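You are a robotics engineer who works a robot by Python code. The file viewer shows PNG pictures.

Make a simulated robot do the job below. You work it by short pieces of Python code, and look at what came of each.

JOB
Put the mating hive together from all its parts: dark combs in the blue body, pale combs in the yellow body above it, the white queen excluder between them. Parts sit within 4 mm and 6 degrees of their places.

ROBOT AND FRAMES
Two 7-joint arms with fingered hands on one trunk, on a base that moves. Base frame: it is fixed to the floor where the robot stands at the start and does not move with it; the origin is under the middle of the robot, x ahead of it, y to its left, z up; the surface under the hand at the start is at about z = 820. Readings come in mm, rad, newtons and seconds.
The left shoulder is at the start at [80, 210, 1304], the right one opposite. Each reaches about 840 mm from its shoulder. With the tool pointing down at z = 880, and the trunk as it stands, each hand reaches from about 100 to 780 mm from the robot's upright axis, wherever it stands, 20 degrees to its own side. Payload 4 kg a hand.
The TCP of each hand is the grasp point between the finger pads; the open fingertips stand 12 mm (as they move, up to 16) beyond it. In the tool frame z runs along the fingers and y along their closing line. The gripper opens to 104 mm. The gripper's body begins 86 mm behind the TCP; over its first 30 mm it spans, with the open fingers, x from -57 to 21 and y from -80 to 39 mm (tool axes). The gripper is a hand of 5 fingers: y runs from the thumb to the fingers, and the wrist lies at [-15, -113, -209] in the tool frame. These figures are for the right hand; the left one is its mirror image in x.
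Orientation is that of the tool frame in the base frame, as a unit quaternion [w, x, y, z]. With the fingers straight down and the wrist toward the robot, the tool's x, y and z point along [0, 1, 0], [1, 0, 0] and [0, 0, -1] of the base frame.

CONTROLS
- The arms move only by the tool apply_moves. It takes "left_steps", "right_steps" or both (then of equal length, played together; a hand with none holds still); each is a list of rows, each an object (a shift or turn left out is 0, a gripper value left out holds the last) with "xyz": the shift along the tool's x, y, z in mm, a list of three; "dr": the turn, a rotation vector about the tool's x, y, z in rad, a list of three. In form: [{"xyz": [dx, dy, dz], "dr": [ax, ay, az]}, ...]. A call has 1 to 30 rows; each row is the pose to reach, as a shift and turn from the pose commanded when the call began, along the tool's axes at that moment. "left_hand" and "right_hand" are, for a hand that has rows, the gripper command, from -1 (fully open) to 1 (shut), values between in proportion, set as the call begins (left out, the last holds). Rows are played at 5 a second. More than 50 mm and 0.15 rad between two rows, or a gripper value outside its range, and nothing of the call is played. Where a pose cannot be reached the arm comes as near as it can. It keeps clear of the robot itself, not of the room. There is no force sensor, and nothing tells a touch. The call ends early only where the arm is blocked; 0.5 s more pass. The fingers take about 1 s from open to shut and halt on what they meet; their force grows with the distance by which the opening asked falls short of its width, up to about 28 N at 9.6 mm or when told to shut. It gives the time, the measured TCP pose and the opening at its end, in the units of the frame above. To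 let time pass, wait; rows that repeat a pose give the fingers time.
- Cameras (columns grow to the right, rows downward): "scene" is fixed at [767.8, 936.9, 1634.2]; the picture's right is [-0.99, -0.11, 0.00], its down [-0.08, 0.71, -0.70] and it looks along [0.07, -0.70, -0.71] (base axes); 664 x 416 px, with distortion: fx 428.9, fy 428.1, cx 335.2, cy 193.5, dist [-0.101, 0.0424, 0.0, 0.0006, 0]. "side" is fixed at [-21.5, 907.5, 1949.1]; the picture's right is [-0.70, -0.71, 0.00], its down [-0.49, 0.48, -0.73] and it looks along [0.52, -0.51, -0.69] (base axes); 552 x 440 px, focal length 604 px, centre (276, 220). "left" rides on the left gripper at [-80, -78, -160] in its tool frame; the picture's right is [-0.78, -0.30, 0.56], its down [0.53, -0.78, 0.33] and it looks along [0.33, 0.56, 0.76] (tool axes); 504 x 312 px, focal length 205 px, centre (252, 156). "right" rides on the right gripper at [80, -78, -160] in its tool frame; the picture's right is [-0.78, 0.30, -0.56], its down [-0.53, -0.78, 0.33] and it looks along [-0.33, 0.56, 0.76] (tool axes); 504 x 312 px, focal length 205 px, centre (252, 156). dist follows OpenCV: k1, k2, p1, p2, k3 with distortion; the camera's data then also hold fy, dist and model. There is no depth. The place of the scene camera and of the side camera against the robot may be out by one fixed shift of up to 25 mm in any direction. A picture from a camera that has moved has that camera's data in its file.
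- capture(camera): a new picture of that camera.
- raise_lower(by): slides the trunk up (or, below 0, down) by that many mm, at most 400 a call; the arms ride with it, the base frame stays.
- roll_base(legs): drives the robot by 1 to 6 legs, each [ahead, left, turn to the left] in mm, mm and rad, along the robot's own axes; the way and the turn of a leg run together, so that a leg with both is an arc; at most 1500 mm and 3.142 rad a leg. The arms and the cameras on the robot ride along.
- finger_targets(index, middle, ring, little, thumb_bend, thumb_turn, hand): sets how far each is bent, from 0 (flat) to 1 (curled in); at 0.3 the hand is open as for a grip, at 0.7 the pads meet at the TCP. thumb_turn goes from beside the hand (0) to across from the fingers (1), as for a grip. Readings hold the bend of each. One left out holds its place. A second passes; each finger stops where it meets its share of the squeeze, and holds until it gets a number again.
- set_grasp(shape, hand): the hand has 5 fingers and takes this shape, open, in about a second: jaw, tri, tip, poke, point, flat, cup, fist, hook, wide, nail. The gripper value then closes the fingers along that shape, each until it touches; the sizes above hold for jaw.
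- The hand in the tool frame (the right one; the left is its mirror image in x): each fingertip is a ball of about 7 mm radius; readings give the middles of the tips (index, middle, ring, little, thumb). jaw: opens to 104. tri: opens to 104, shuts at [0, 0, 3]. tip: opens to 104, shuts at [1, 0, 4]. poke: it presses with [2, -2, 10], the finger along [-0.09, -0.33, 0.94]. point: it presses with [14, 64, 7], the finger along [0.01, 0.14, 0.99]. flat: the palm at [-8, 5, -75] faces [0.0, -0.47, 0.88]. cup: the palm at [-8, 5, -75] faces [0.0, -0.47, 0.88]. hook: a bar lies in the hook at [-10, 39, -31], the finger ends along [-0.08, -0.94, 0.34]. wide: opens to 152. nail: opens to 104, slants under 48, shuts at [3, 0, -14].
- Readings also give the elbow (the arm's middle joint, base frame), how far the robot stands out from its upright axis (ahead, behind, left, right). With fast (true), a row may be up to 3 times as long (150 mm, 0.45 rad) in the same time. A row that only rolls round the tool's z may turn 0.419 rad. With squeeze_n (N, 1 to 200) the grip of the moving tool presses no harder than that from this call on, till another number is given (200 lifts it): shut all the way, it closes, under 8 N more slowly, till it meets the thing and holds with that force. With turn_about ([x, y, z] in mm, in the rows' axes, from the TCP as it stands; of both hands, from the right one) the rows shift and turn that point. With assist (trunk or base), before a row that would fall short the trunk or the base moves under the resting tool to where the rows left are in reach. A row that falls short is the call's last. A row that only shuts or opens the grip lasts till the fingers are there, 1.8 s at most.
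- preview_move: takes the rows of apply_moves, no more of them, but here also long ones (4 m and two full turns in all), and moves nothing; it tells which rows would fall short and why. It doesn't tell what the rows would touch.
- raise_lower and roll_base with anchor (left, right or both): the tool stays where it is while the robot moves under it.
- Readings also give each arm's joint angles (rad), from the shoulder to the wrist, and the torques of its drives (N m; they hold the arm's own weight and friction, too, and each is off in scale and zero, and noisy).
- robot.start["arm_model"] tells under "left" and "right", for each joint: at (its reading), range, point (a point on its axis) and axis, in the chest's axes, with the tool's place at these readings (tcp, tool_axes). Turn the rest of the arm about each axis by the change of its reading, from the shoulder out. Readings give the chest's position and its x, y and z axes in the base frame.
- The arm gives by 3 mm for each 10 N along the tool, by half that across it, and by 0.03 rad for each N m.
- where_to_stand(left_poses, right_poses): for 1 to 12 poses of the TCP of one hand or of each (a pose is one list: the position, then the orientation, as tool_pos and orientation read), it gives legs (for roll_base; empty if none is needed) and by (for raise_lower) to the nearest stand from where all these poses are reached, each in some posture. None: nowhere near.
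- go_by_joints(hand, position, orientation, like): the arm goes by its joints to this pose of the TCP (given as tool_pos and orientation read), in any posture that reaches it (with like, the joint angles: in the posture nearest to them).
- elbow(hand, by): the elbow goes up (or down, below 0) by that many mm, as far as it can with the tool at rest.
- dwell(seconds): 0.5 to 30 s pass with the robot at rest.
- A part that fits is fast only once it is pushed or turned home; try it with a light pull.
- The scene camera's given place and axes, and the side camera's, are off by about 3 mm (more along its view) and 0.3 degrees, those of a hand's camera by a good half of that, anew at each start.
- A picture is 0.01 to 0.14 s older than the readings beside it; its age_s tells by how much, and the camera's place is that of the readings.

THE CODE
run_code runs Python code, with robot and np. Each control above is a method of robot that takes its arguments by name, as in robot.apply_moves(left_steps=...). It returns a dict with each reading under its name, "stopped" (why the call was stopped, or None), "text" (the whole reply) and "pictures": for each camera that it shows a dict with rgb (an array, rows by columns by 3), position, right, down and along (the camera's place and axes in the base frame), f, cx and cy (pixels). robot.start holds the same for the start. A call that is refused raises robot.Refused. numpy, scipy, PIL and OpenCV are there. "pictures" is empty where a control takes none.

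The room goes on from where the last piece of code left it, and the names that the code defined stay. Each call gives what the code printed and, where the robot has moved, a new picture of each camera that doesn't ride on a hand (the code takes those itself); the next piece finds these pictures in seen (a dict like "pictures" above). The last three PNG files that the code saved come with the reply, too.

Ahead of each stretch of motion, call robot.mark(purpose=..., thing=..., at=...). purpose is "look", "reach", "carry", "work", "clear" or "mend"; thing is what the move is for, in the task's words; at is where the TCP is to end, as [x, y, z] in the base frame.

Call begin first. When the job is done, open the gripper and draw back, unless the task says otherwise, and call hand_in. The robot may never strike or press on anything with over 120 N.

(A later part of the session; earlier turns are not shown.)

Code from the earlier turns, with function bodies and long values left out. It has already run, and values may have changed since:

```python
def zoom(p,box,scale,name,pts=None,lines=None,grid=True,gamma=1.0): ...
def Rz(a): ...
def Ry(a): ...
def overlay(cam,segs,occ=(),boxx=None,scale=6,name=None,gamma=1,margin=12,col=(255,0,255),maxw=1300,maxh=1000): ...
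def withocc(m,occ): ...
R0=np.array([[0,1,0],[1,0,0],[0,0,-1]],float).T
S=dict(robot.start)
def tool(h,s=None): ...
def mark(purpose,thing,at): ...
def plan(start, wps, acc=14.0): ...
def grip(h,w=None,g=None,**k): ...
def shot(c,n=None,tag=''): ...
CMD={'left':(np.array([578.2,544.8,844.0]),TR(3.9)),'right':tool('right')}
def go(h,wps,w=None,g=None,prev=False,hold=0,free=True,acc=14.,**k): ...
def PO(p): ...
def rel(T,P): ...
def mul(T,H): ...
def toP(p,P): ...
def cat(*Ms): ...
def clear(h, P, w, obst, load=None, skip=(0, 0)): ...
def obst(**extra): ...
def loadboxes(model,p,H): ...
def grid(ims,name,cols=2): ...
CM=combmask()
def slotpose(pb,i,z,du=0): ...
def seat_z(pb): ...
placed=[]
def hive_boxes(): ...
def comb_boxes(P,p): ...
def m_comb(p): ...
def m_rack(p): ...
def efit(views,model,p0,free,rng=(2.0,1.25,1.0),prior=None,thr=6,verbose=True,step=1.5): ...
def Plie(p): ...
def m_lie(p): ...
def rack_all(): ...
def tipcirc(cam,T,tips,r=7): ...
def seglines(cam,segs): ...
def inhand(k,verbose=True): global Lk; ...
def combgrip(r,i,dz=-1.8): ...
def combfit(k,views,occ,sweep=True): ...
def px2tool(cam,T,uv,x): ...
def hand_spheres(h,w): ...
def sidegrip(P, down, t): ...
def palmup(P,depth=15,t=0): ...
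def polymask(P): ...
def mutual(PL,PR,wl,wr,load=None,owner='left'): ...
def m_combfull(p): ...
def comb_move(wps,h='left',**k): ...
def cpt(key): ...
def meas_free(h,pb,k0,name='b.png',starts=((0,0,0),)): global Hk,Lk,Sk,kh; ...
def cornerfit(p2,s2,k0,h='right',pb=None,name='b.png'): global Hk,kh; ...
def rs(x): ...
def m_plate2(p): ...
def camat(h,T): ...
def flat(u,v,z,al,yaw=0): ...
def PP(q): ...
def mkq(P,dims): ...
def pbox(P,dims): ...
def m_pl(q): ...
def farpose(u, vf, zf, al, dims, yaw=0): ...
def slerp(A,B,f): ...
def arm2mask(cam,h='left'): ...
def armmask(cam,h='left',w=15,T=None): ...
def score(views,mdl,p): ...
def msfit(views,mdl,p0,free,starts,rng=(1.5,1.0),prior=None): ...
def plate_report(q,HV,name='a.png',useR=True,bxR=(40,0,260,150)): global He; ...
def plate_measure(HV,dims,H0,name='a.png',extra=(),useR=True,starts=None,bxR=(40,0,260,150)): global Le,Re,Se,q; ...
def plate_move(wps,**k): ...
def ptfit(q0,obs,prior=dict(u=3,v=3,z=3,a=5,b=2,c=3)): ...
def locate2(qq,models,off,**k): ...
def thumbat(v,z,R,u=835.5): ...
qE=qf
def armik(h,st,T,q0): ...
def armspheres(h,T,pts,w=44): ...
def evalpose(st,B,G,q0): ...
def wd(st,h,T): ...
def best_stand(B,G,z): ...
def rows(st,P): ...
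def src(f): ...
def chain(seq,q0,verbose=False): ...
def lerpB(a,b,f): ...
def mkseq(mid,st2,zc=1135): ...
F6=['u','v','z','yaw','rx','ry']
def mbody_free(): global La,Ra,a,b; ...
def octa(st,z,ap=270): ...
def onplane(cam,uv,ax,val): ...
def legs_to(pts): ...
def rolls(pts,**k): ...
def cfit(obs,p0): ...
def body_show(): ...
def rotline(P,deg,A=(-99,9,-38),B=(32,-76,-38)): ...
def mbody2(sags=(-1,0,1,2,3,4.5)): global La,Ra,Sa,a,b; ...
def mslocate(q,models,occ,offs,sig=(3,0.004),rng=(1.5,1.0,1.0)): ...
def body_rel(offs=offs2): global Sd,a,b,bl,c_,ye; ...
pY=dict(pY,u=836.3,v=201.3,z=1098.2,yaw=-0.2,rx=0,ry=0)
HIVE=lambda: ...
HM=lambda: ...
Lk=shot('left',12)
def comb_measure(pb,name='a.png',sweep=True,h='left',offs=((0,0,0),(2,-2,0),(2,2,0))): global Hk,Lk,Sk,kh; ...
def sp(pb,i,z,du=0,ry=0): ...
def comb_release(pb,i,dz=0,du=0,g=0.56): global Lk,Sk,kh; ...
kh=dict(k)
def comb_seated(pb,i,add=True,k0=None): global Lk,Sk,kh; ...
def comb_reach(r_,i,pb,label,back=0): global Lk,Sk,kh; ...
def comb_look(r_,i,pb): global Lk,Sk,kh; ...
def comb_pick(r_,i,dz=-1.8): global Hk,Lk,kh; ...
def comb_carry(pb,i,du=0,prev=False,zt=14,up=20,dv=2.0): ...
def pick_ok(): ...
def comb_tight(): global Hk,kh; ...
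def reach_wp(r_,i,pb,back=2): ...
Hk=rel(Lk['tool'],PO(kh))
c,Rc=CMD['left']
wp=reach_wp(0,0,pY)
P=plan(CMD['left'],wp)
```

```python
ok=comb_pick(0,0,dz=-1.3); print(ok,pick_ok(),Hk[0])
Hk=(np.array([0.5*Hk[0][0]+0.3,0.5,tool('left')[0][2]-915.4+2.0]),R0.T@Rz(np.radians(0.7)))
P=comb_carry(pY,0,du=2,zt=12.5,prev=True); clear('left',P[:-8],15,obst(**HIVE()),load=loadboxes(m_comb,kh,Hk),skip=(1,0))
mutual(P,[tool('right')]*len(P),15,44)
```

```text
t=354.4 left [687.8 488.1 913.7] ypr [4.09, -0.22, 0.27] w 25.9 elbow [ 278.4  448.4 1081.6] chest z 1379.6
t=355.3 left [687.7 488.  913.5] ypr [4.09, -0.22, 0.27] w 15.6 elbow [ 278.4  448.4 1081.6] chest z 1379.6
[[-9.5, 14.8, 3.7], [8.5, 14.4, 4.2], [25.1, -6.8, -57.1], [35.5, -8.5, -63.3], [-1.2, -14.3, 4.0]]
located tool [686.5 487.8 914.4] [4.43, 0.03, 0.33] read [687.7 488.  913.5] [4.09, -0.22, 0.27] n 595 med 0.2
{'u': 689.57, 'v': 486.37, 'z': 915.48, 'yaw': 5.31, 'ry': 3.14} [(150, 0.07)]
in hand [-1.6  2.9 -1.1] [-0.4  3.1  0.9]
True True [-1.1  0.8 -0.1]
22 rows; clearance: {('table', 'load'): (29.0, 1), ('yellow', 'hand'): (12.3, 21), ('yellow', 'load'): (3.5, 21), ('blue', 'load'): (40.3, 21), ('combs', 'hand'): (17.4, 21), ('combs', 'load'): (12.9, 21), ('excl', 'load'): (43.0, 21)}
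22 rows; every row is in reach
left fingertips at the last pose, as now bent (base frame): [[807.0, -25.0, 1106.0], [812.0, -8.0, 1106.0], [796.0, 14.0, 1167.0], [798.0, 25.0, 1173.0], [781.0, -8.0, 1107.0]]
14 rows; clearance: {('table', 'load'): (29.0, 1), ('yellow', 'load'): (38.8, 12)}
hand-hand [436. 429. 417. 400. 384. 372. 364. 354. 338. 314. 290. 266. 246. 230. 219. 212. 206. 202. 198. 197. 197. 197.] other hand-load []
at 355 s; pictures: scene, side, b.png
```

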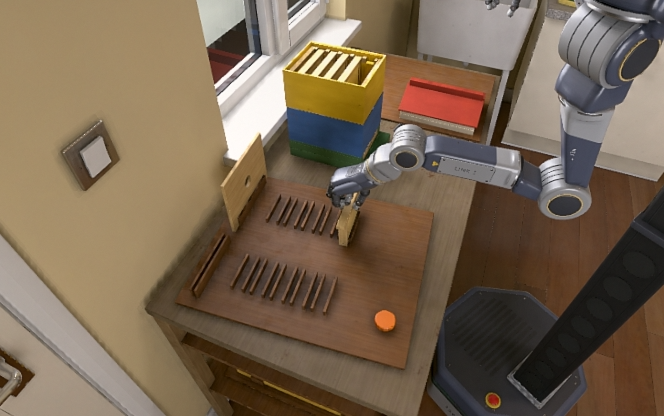

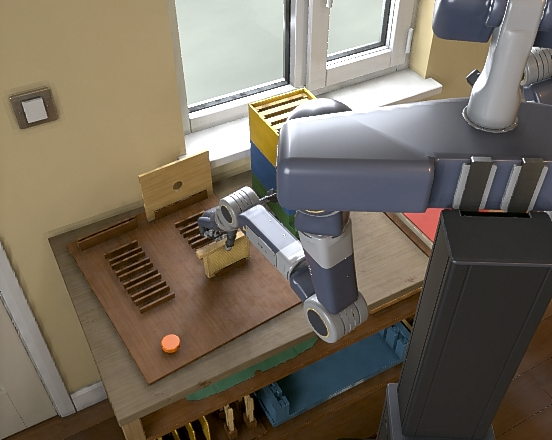

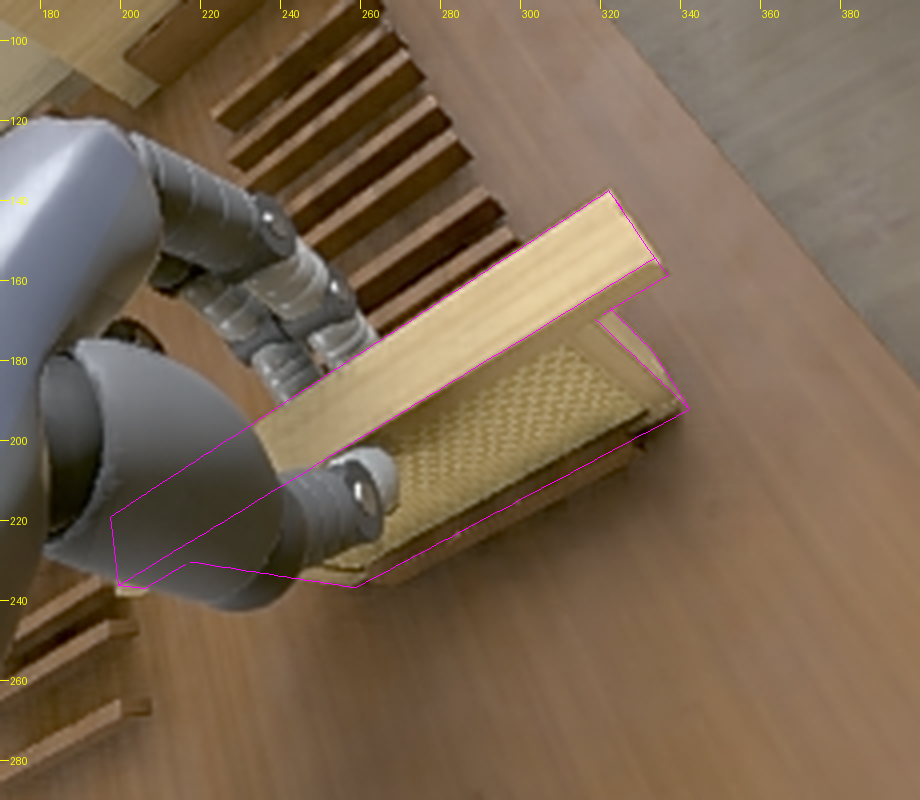

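```python
r=comb_carry(pY,0,du=2,zt=12.5); comb_measure(pY,offs=((0.5,-2.5,1.5),(0,0,1)))
```

```text
22 rows; clearance: {('table', 'load'): (29.0, 1), ('yellow', 'hand'): (12.3, 21), ('yellow', 'load'): (3.5, 21), ('blue', 'load'): (40.3, 21), ('combs', 'hand'): (17.4, 21), ('combs', 'load'): (12.9, 21), ('excl', 'load'): (43.0, 21)}
t=360.2 left [ 769.7  203.3 1111. ] ypr [-0.88, -0.05, -0.32] w 14.8 elbow [ 588.4  510.1 1251.7] chest z 1378.1
left 577 loc-read [-0.8 -2.3  0.4] [0.1 0.  0.2]
left 576 loc-read [-0.8 -2.3  0.4] [0.1 0.  0.2]
comb {'u': 773.31, 'v': 197.32, 'z': 1110.65, 'yaw': -0.24, 'rx': 0.36, 'ry': -0.62} score [137.  18.]
cmd [ 768.2  203.3 1110.8] tq [-0.05, 12.61, 5.82, 3.58, -0.68, 0.37, 0.06] w 14.8 in hand [-3.6  4.5  0.8]
at 360 s; pictures: scene, side, a.png
```

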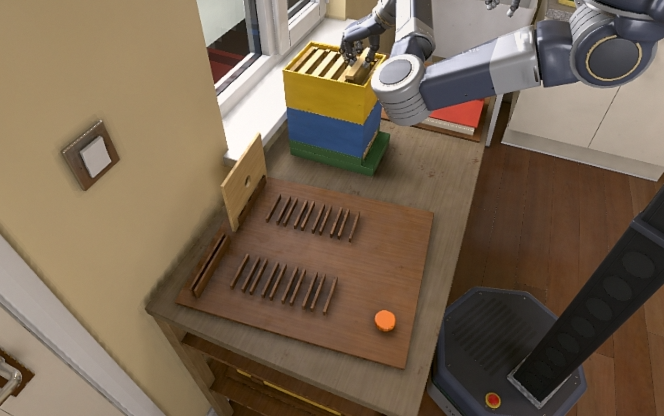

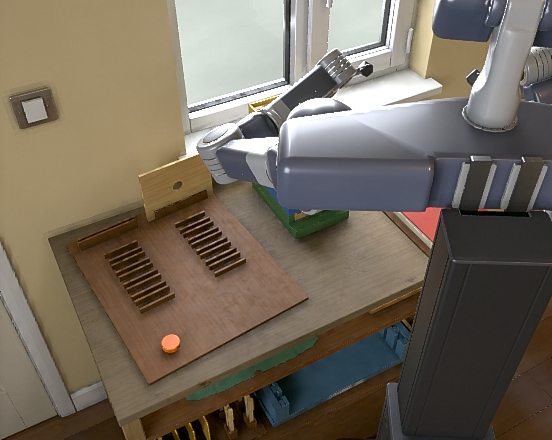

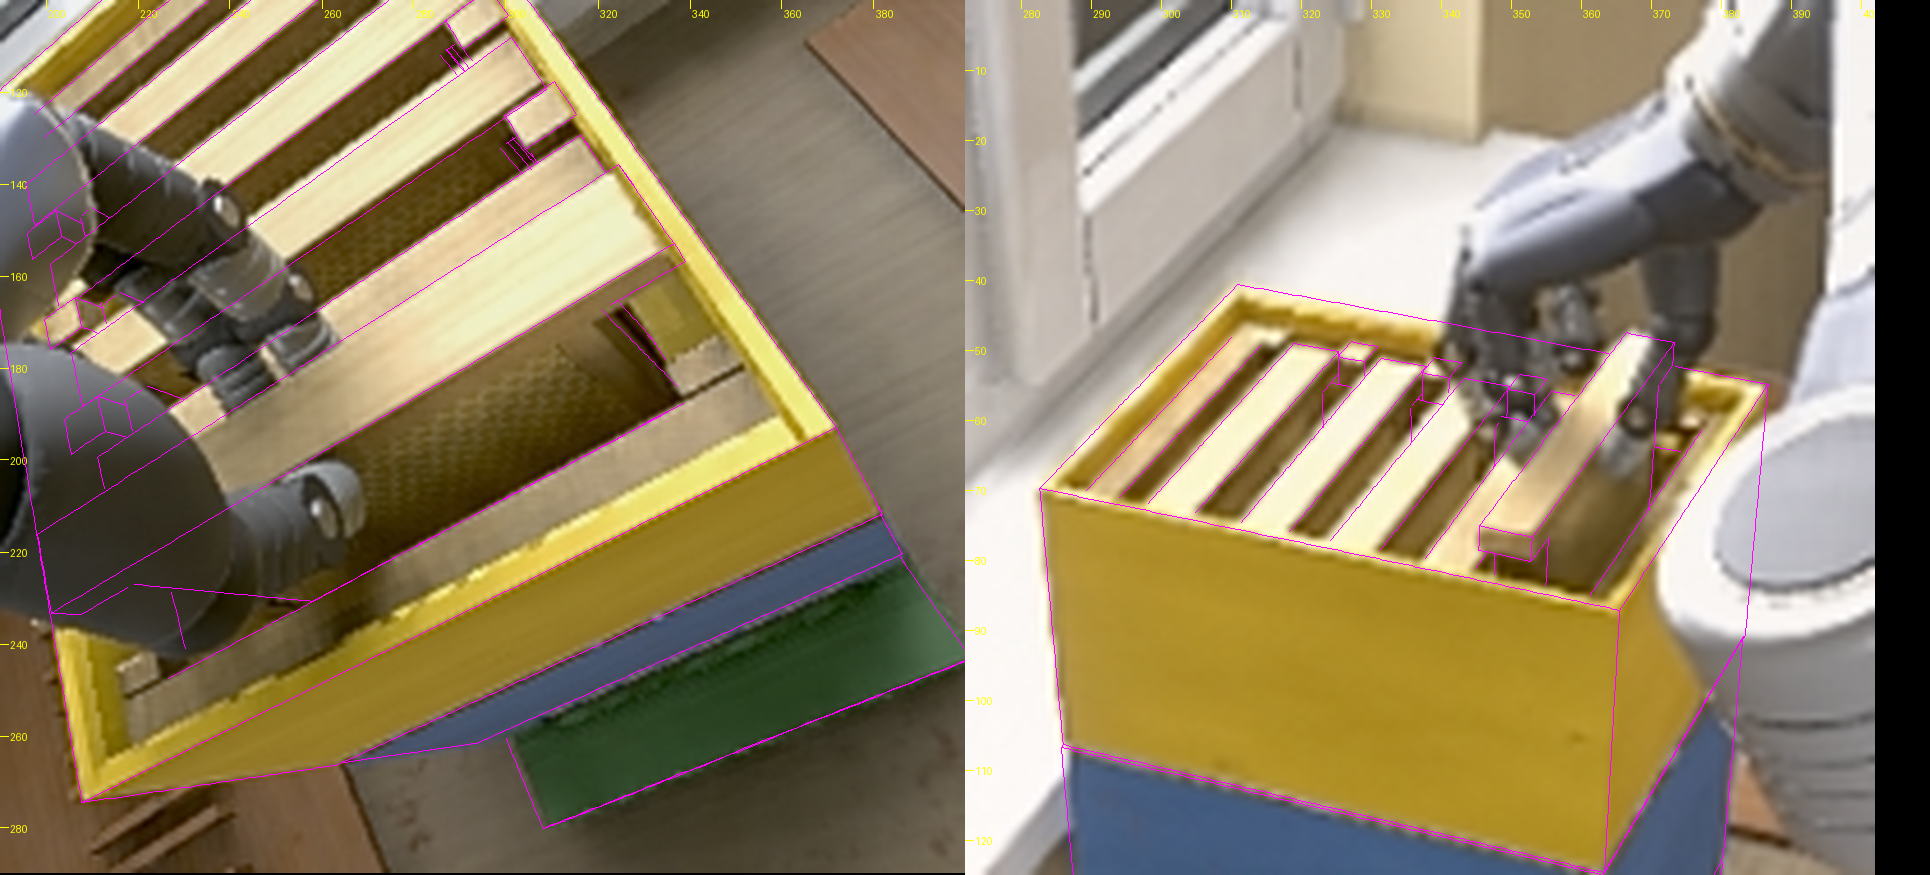

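```python
Lk2=shot('left',16); 
for k_ in('position','right','down','along','tool','mask'): Lk2[k_]=Lk[k_]
Sk=shot('scene',10); Sk['mask']=armmask(Sk,'left',15,Lk['tool'])
U=HM()+[m_comb(k) for k in placed if abs(k['z']-pY['z'])<50]
k2=msfit([Lk2,Sk],withocc(m_comb,cat(*U)[1]),dict(kh,u=771.5,v=199.5),F6,[{},{'u':-1.5,'z':2},{'u':1.5,'z':-1},{'v':1},{'ry':3},{'ry':3,'u':-1.5,'z':1.5},{'yaw':1,'rx':1}],rng=(1.25,1),prior=dict(u=2,v=1.5,z=1.5,yaw=1.5,rx=1,ry=2))
grid([overlay(Lk2,*m_comb(k2),boxx=(280,125,350,195),scale=13,gamma=1.2),zoom(Lk2,(280,125,350,195),13,None,gamma=1.2)],'a.png')
grid([overlay(Sk,*cat(m_comb(k2),*U),boxx=(335,40,390,92),scale=17,gamma=.8),zoom(Sk,(335,40,390,92),17,None,gamma=.8)],'b.png')
print(rel(Lk['tool'],PO(k2))[0],S['left_fingertips'])
```

```text
[143.  15.] {'u': 774.03, 'v': 199.21, 'z': 1109.29, 'yaw': 0.03, 'rx': 1.38, 'ry': -0.4}
[113.  21.] {'u': 772.34, 'v': 199.3, 'z': 1112.27, 'yaw': -0.47, 'rx': 0.08, 'ry': 4.32}
[112.  22.] {'u': 772.22, 'v': 199.29, 'z': 1112.55, 'yaw': -0.44, 'rx': 0.13, 'ry': 3.91}
[-1.7  5.2  2.1] [[-9.5, 14.8, 3.7], [9.5, 15.0, 3.1], [25.1, -4.9, -65.3], [37.2, -6.5, -70.0], [-0.1, -14.8, 2.7]]
at 360 s; pictures: a.png, b.png
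```

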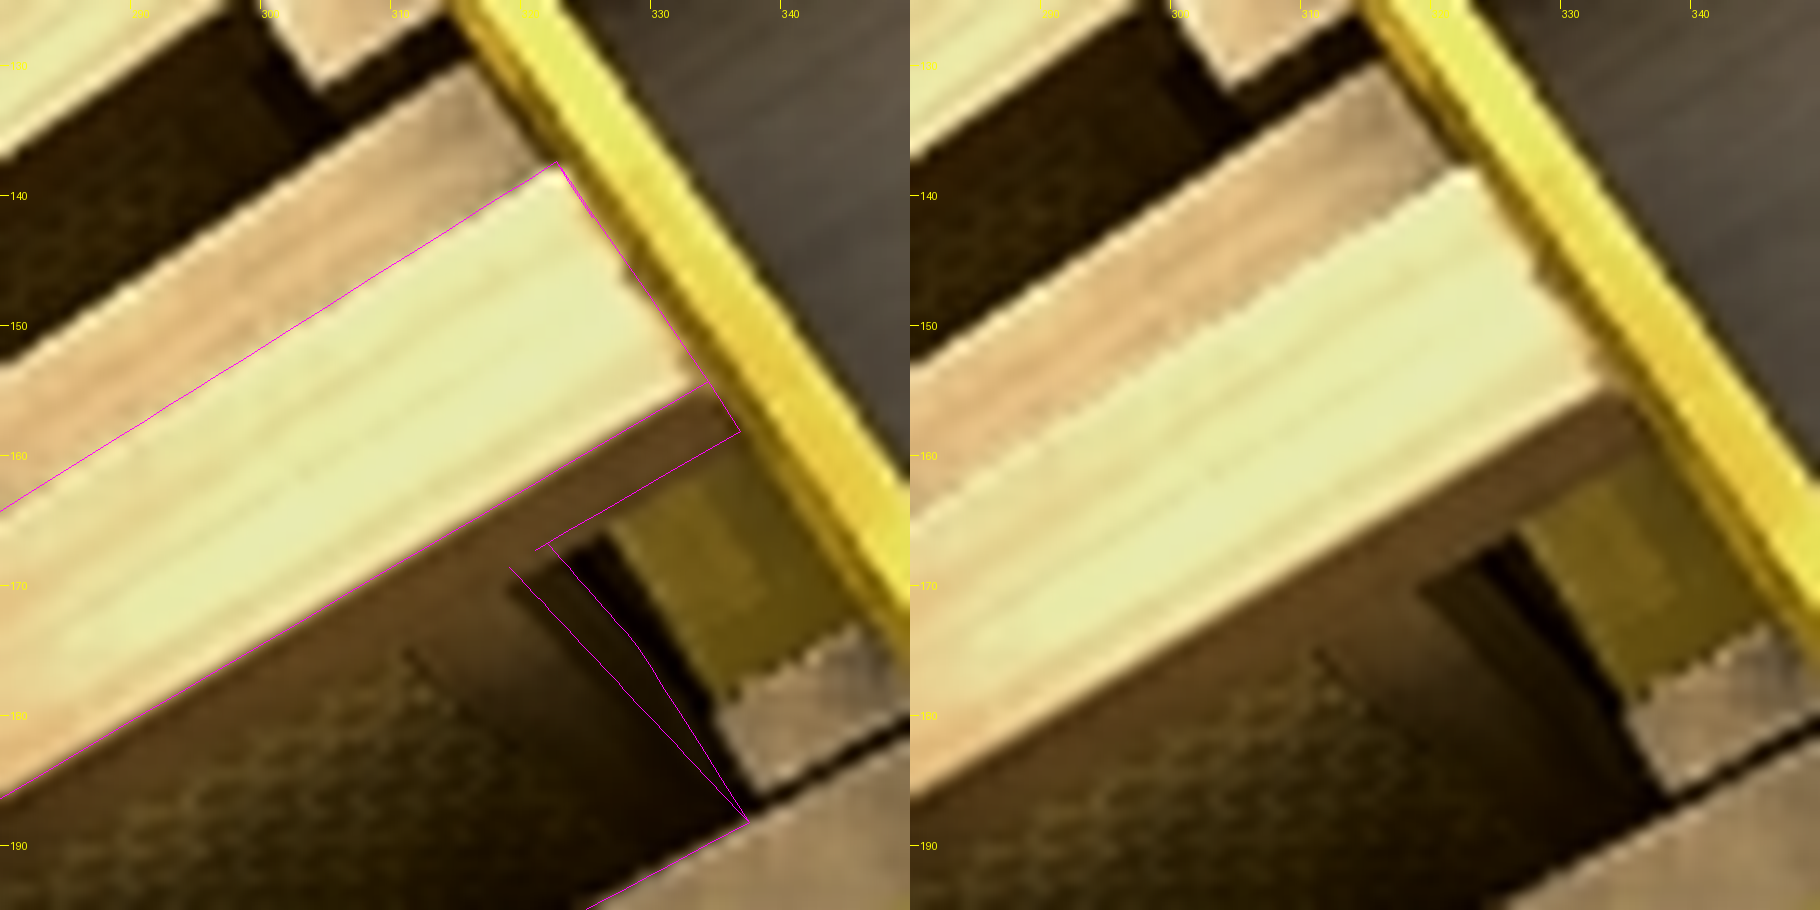

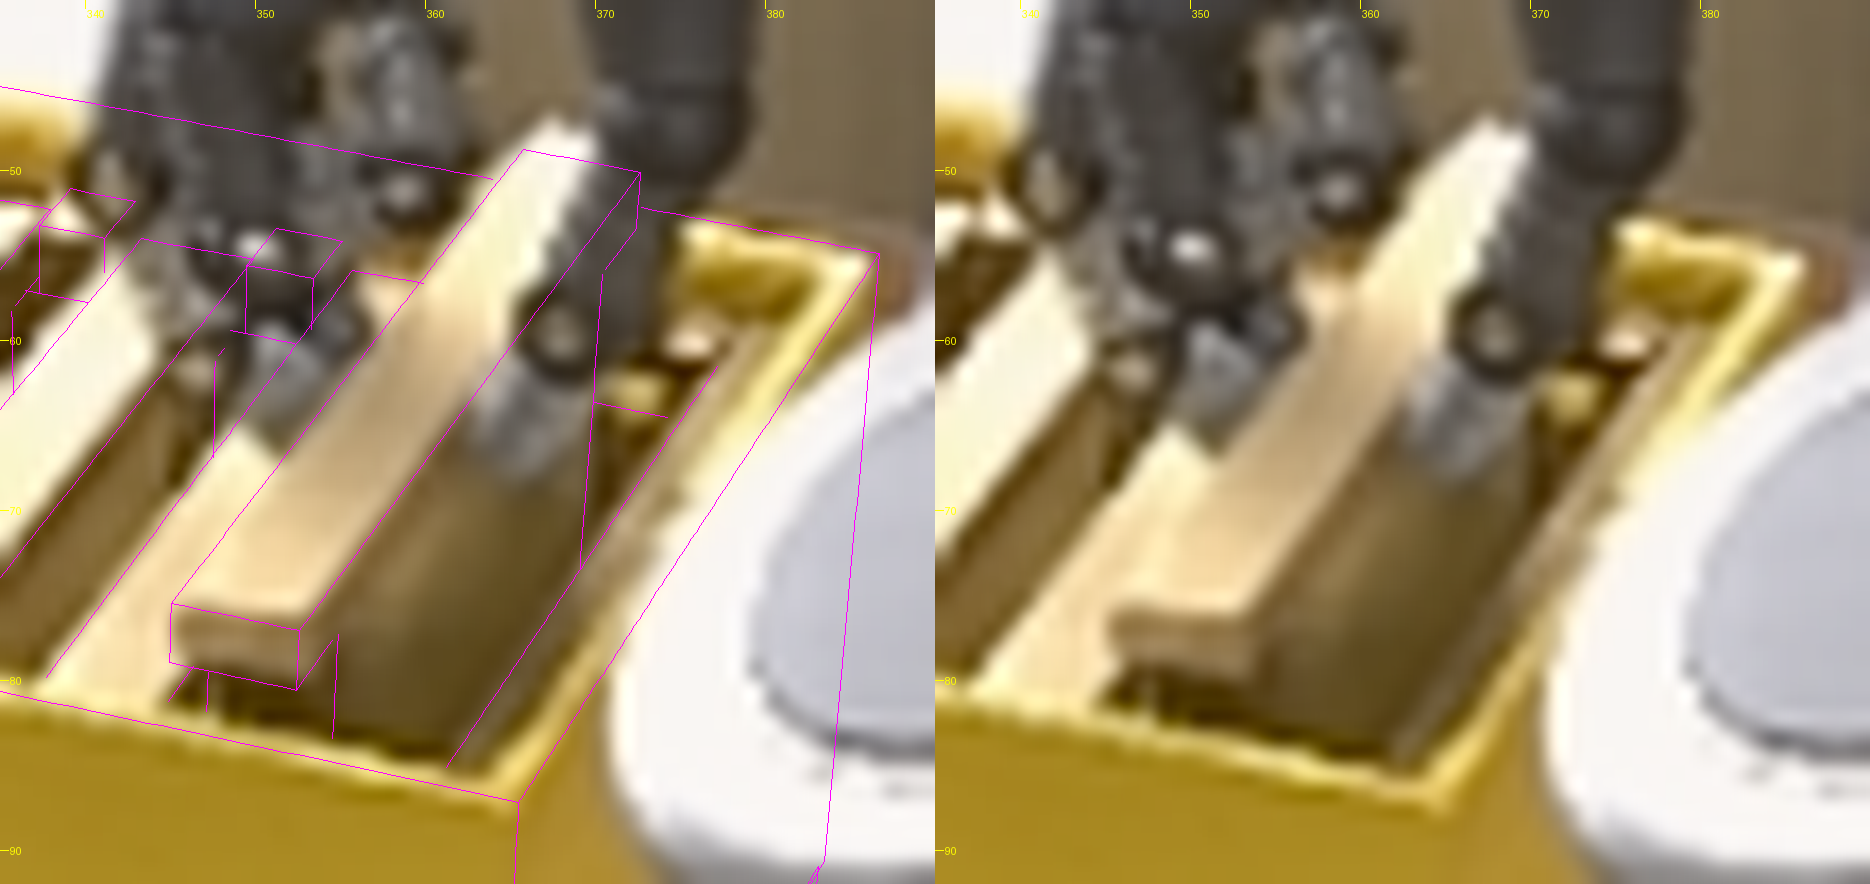

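```python
kh.update(u=772.3,v=199.3,z=1112.4,yaw=-0.45,rx=0.1,ry=4.1); Hk=rel(Lk['tool'],PO(kh))
comb_move([(sp(pY,0,pY['z']+11.5,1.0,4.1),5,1.5),(sp(pY,0,seat_z(pY)+15,1.0,4.1),7)])
def m_combtop(p):
    sg,oc=m_comb(p); return sg[:-1][:-7]+sg[-8:] if False else [s_ for s_ in sg if rel(PO(p),(np.asarray(s_)[0],np.eye(3)))[0][2]>-20],oc
def comb_measure2():
    global kh,Hk,Lk,Sk
    Lk=shot('left',16); Lk['mask']=CM; Sk=shot('scene',10)
    k=toP(kh,mul(tool('left'),Hk)); U=HM()+[m_comb(k_) for k_ in placed if abs(k_['z']-pY['z'])<50]
    mslocate(Lk,U,m_comb(k)[1]+hive_boxes()+m_pl(qE)[1],((0,-2.5,1.2),(-1,-2,0)),sig=(2,0.003),rng=(2,1.25,1))
    k=toP(kh,mul(Lk['tool'],Hk)); Sk['mask']=armmask(Sk,'left',15,Lk['tool'])
    kh=msfit([Lk,Sk],withocc(m_combtop,cat(*U)[1]),k,F6,[{},{'u':-1.5},{'u':1.5},{'yaw':1},{'yaw':-1}],rng=(1.25,1),prior=dict(u=2,v=1.5,z=0.5,yaw=1.5,rx=0.4,ry=1.5)); Hk=rel(Lk['tool'],PO(kh))
    M=cat(m_comb(kh),*U)
    grid([overlay(Lk,*M,boxx=(190,120,360,275),scale=5.6,gamma=.8),overlay(Sk,*M,boxx=(335,40,390,92),scale=16.5,gamma=.8)],'a.png')
    print('cmd',CMD['left'][0],'tq',S['left_joint torques'],'w',S['left_width'],'in hand',Hk[0],S['left_fingertips'])
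comb_measure2()
```

```text
t=361.3 left [ 764.7  205.  1097.7] ypr [-0.72, 0.02, -0.41] w 14.8 elbow [ 586.2  512.9 1244.6] chest z 1378.1
left 795 loc-read [-0.7 -2.3  0.4] [ 0.2 -0.1  0.2]
left 795 loc-read [-0.7 -2.3  0.4] [ 0.2 -0.1  0.2]
[111.  15.] {'u': 765.86, 'v': 201.71, 'z': 1099.33, 'yaw': -0.43, 'rx': 0.21, 'ry': 4.25}
[111.  15.] {'u': 765.89, 'v': 201.72, 'z': 1099.29, 'yaw': -0.43, 'rx': 0.24, 'ry': 4.23}
[110.  15.] {'u': 765.9, 'v': 201.71, 'z': 1099.28, 'yaw': -0.46, 'rx': 0.2, 'ry': 4.22}
cmd [ 763.2  205.5 1096.7] tq [-0.42, 11.44, 5.26, 3.1, -0.65, 0.48, 0.09] w 14.8 in hand [-0.9  1.9 -1.3] [[-9.5, 14.8, 3.7], [9.5, 15.0, 3.1], [25.1, -4.9, -65.3], [37.2, -6.5, -70.0], [-0.1, -14.8, 2.7]]
at 361 s; pictures: scene, side, a.png
```

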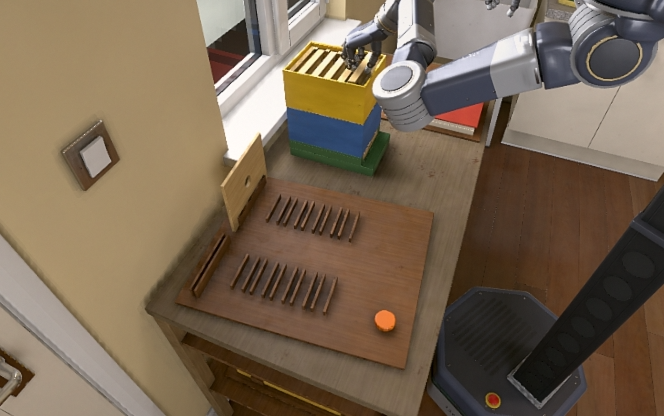

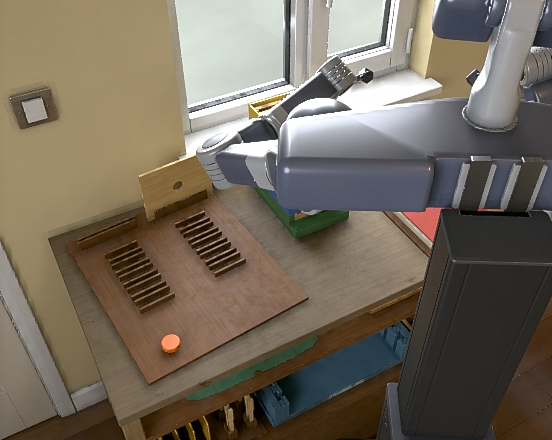

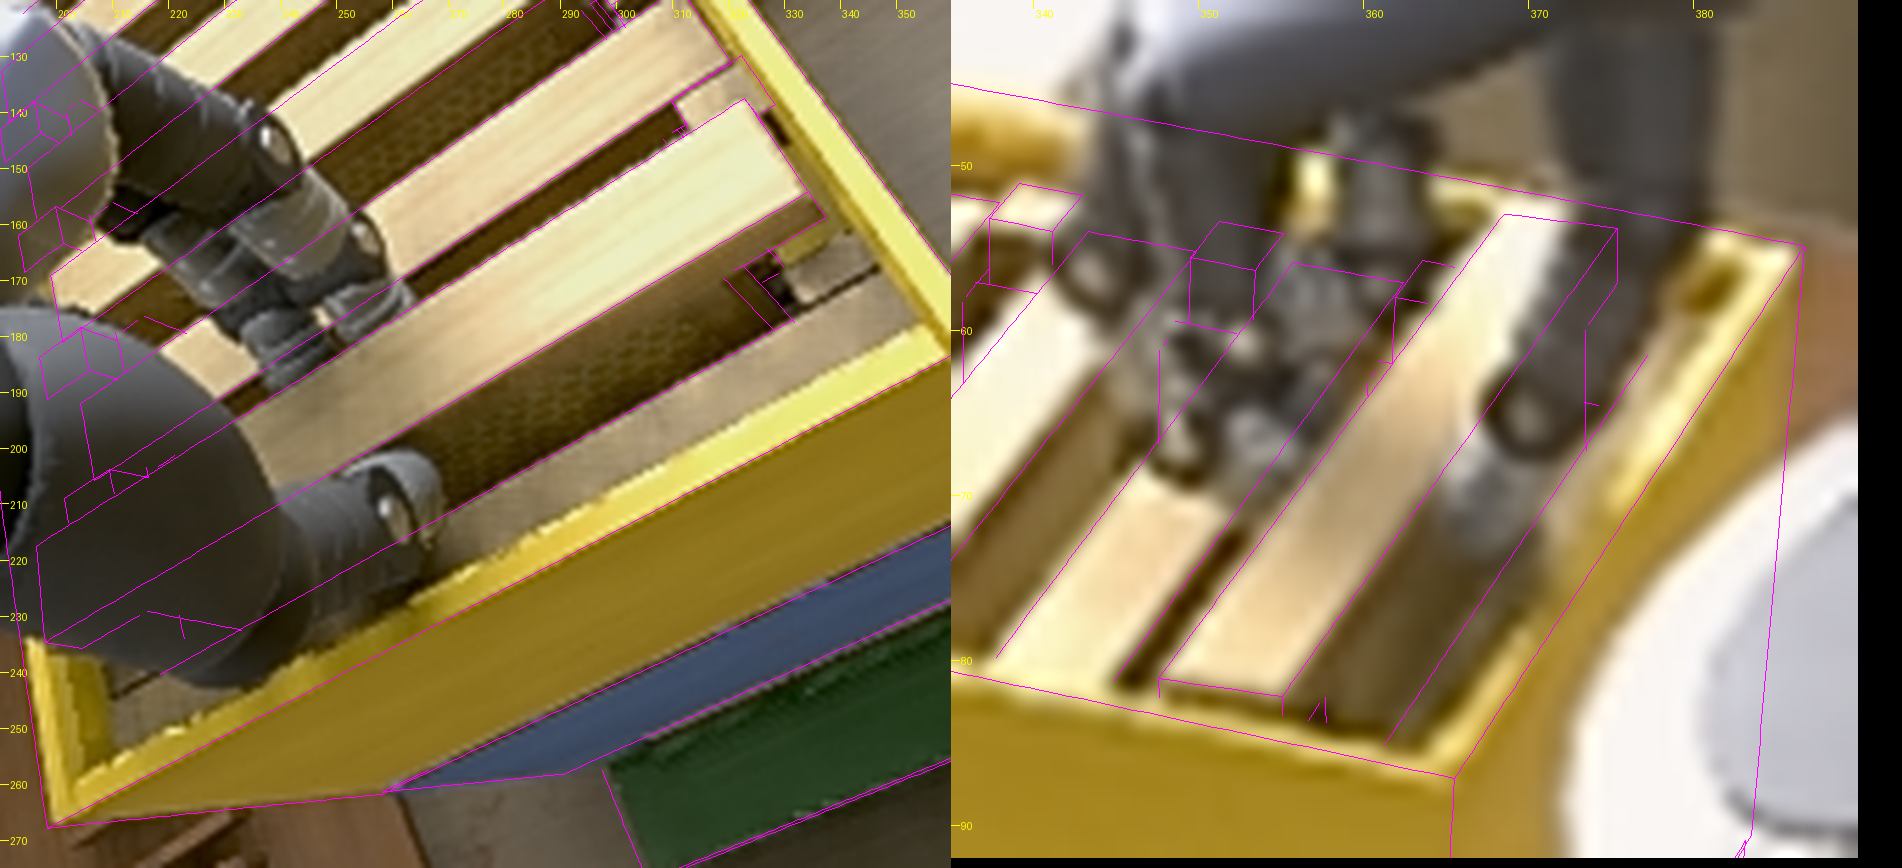

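```python
comb_move([(sp(pY,0,1097.5,1.6,4.2),2.5,0.5),(sp(pY,0,1092.5,1.6,4.2),2.5)])
comb_measure2()
```

```text
t=362.4 left [ 767.   206.4 1092.7] ypr [-0.24, 0.18, -0.44] w 14.8 elbow [ 581.6  510.5 1240.9] chest z 1378.2
left 886 loc-read [ 1.  -3.6  2.5] [0.  0.1 0.2]
left 882 loc-read [ 1.  -3.6  2.4] [0.  0.1 0.3]
[112.  12.] {'u': 768.66, 'v': 202.04, 'z': 1096.39, 'yaw': 0.13, 'rx': 0.03, 'ry': 5.33}
[112.  12.] {'u': 768.63, 'v': 202.03, 'z': 1096.43, 'yaw': 0.16, 'rx': 0.05, 'ry': 5.34}
[112.  12.] {'u': 768.66, 'v': 202.06, 'z': 1096.38, 'yaw': 0.11, 'rx': -0.0, 'ry': 5.33}
cmd [ 765.1  205.3 1089.9] tq [-0.56, 10.04, 4.03, 3.16, -0.13, 0.17, -0.13] w 14.8 in hand [-0.8  0.7 -1.2] [[-9.5, 14.8, 3.7], [8.9, 15.0, 3.9], [25.1, -4.9, -65.3], [37.2, -6.5, -70.0], [-1.0, -14.3, 2.9]]
at 362 s; pictures: scene, side, a.png
```

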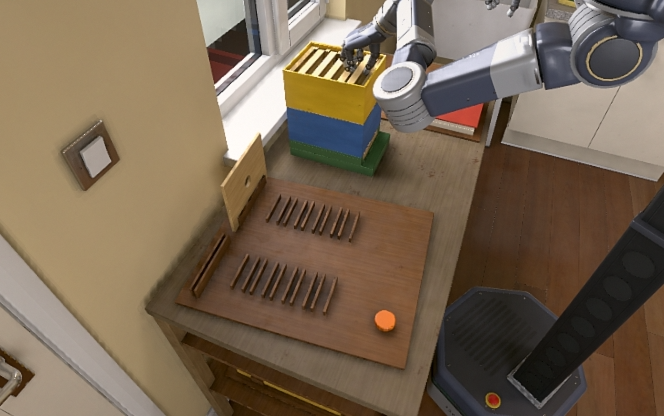

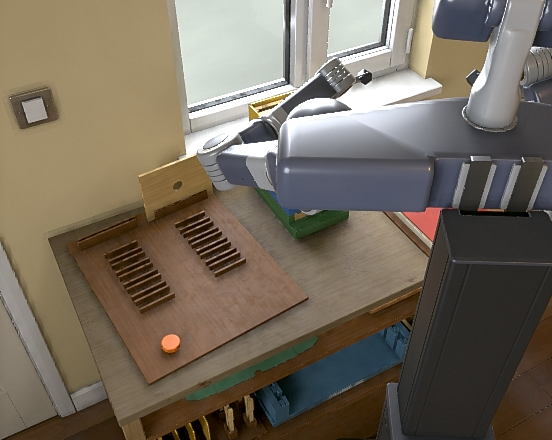

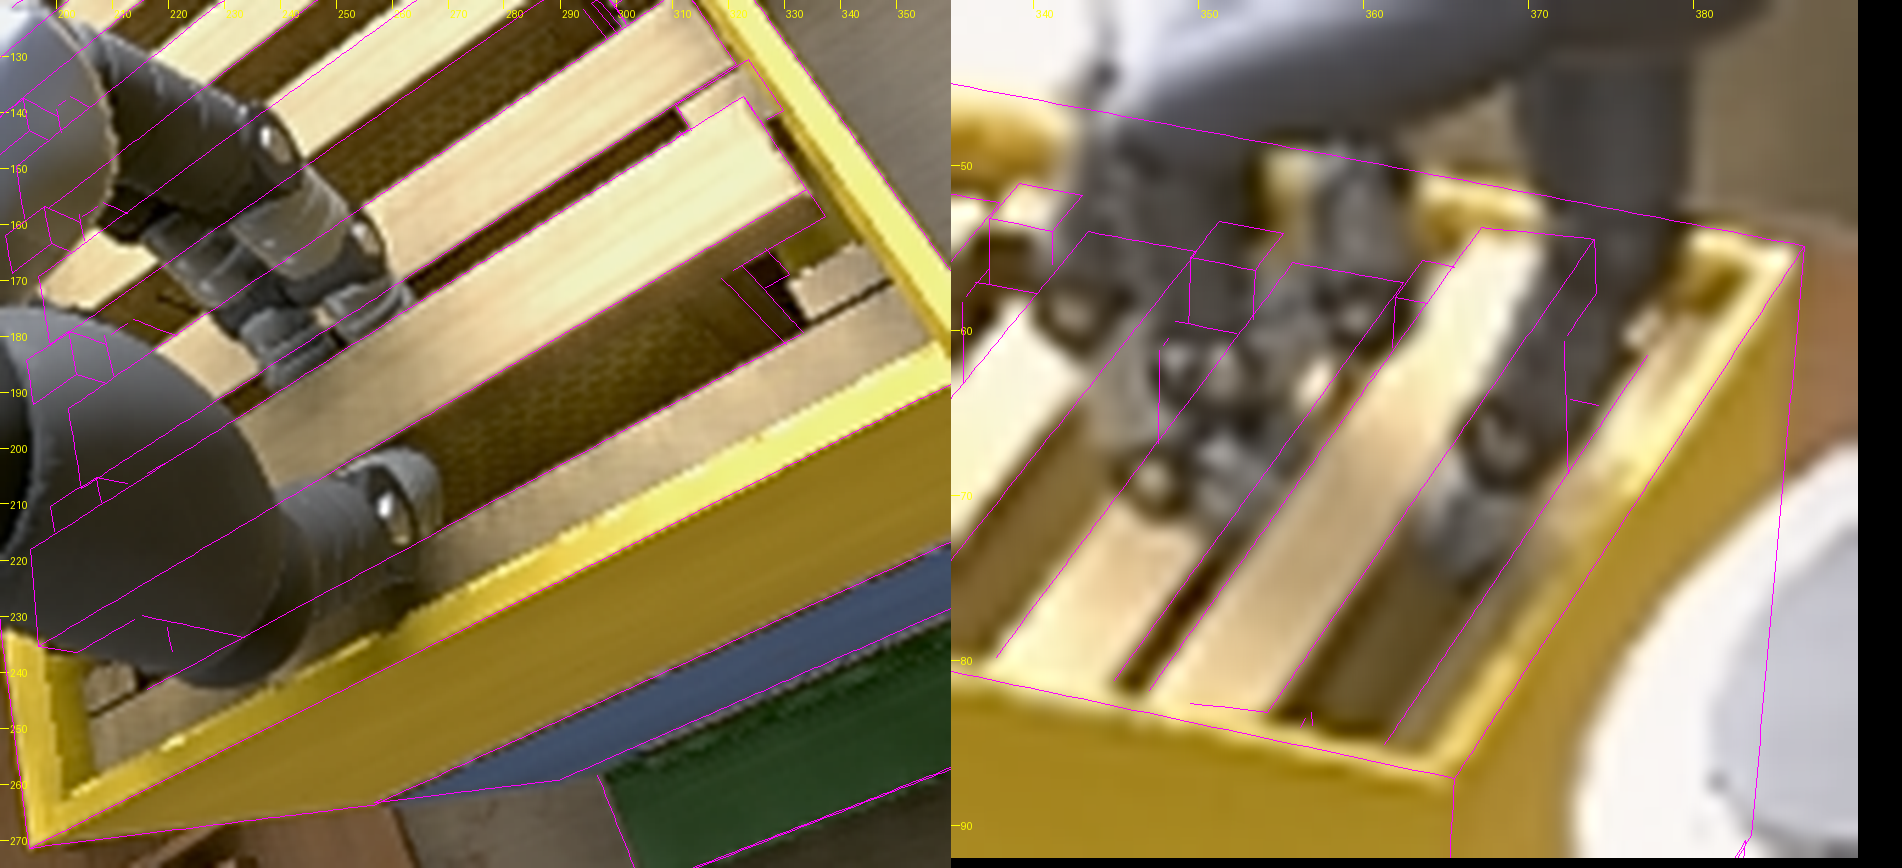

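```python
c,Rc=CMD['left']
go('left',[(c+[-0.8,0,1.5],Rc,3)],free=False)
mark('clear','pale comb',c+[0,0,60]); grip('left',g=0.56)
def comb_seated2(i):
    global kh,Lk,Sk
    Lk=shot('left',16); Lk['mask']=CM; Sk=shot('scene',10); U=HM()+[m_comb(k_) for k_ in placed if abs(k_['z']-pY['z'])<50]
    k=toP(kh,slotpose(pY,i,seat_z(pY)-1))
    mslocate(Lk,U,m_comb(k)[1]+hive_boxes()+m_pl(qE)[1],((0,-2.5,1.2),(1,-3,2.5)),sig=(2,0.003),rng=(2,1.25,1)); Sk['mask']=armmask(Sk,'left',24,Lk['tool'])
    kh=msfit([Lk,Sk],withocc(m_combtop,cat(*U)[1]),k,F6,[{},{'u':2},{'u':-2},{'v':2},{'v':-2},{'u':-4,'z':6,'rx':4.3,'yaw':3},{'u':4,'z':6,'rx':4.3,'yaw':-3},{'u':-4,'z':6,'rx':-4.3,'yaw':-3},{'u':4,'z':6,'rx':-4.3,'yaw':3},{'u':3,'z':13}],prior=dict(u=2,v=2,z=1.5,yaw=1.2,rx=0.7,ry=1.5),rng=(2,1.25,1))
    print('off its place',np.array([kh['u'],kh['v'],kh['z']])-slotpose(pY,i,seat_z(pY))[0],S['left_joint torques'])
    M=cat(m_comb(kh),*U)
    grid([overlay(Lk,*M,boxx=(190,120,360,275),scale=5.6,gamma=.8),overlay(Sk,*M,boxx=(335,40,390,92),scale=16.5,gamma=.8)],'a.png')
comb_seated2(0)
```

```text
t=362.7 left [ 767.   206.5 1092.6] ypr [-0.24, 0.28, -0.37] w 14.7 elbow [ 581.6  510.5 1240.9] chest z 1378.1
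t=364.0 left [ 766.8  206.4 1092.5] ypr [-0.24, 0.18, -0.44] w 23.5 elbow [ 581.6  510.5 1240.9] chest z 1378.1
[[-9.2, 18.3, 4.1], [8.8, 17.5, 3.3], [25.1, -4.9, -65.3], [37.2, -6.5, -70.0], [-0.8, -14.5, 2.3]]
left 880 loc-read [ 2.7 -3.5  2.3] [0.  0.1 0.3]
left 826 loc-read [ 2.5 -3.5  2.1] [-0.  -0.   0.3]
[106.  11.] {'u': 770.96, 'v': 202.38, 'z': 1094.71, 'yaw': 0.1, 'rx': -0.26, 'ry': 2.03}
[92. 17.] {'u': 774.02, 'v': 201.95, 'z': 1088.22, 'yaw': -1.37, 'rx': -3.86, 'ry': -0.31}
[32.  1.] {'u': 761.83, 'v': 201.73, 'z': 1081.85, 'yaw': 0.67, 'rx': 0.16, 'ry': 0.45}
off its place [ 4.7  0.8 11.5] [-0.97, 10.08, 4.54, 3.85, -0.12, 0.11, -0.02]
at 364 s; pictures: scene, side, a.png
```

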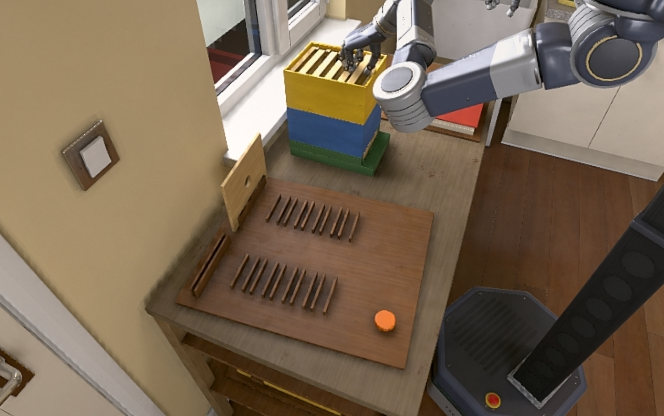

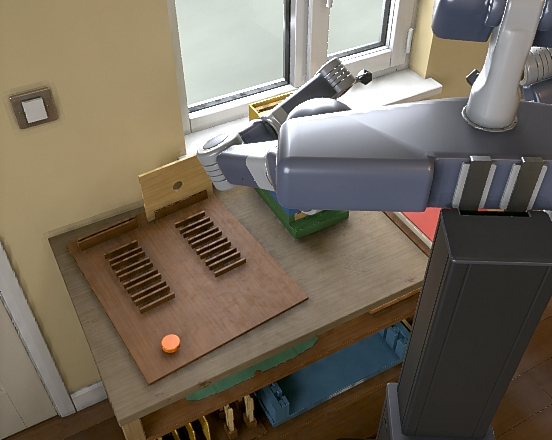

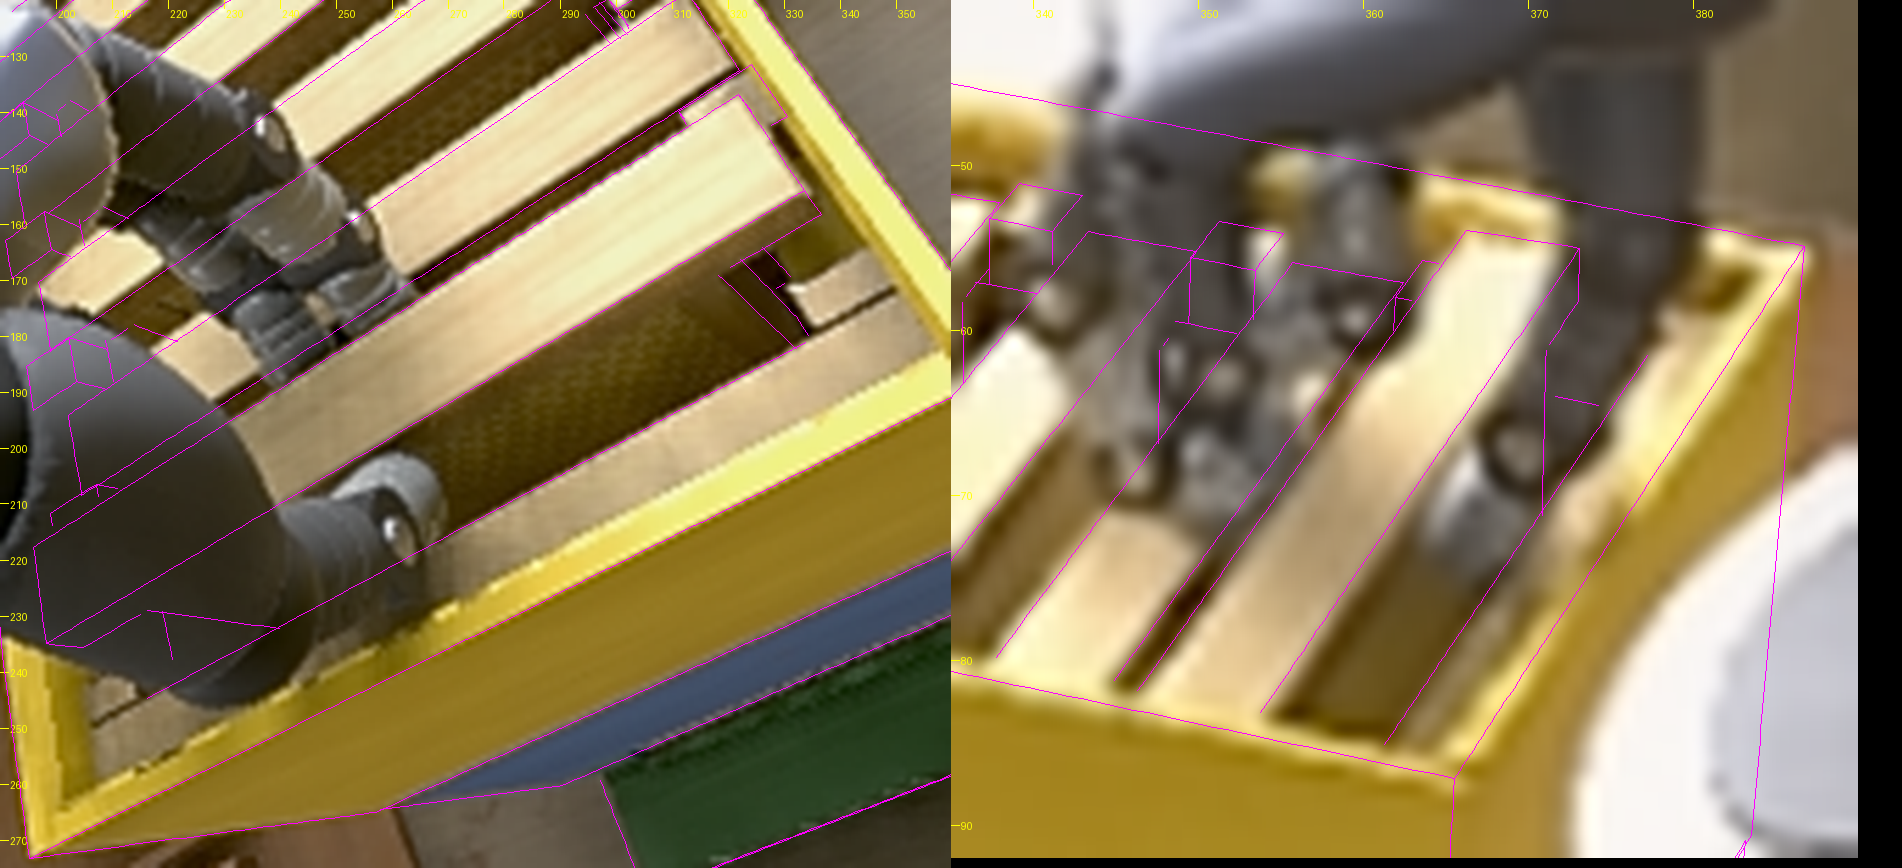

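```python
c,Rc=CMD['left']; ft=np.array([0,17.9,3.7])+[3,0,3]
piv=c+Rc@ft; R2=Ry(np.radians(8))@Rc
p1=piv+[0.5,0,3]-R2@ft; p2=p1+[-5,0,0]
mark('mend','pale comb',p2)
go('left',[(p1,R2,12,1),(p2,R2,2.5)],free=False)
comb_seated2(0); print(S['left_fingertips'])
```

```text
t=366.1 left [ 761.5  204.2 1096. ] ypr [-0.65, 8.03, -0.58] w 22.8 elbow [ 588.6  502.9 1247.9] chest z 1378.1
left 944 loc-read [ 2.1 -3.   2.3] [0.1 0.  0.2]
left 942 loc-read [ 2.1 -3.   2.3] [0.1 0.  0.2]
[98. 18.] {'u': 766.23, 'v': 201.61, 'z': 1080.87, 'yaw': 0.08, 'rx': -0.02, 'ry': 0.42}
[98. 18.] {'u': 766.23, 'v': 201.59, 'z': 1080.86, 'yaw': 0.08, 'rx': -0.04, 'ry': 0.41}
[97. 18.] {'u': 766.27, 'v': 199.43, 'z': 1080.73, 'yaw': 0.11, 'rx': -0.01, 'ry': 0.22}
off its place [-0.   0.1 -2.4] [-0.14, 12.3, 5.53, 3.53, -0.52, 0.4, 0.02]
[[-9.2, 18.3, 4.1], [8.8, 17.7, 4.0], [24.6, -7.6, -60.2], [35.8, -8.0, -65.8], [-0.2, -18.8, 2.3]]
at 366 s; pictures: scene, side, a.png
```

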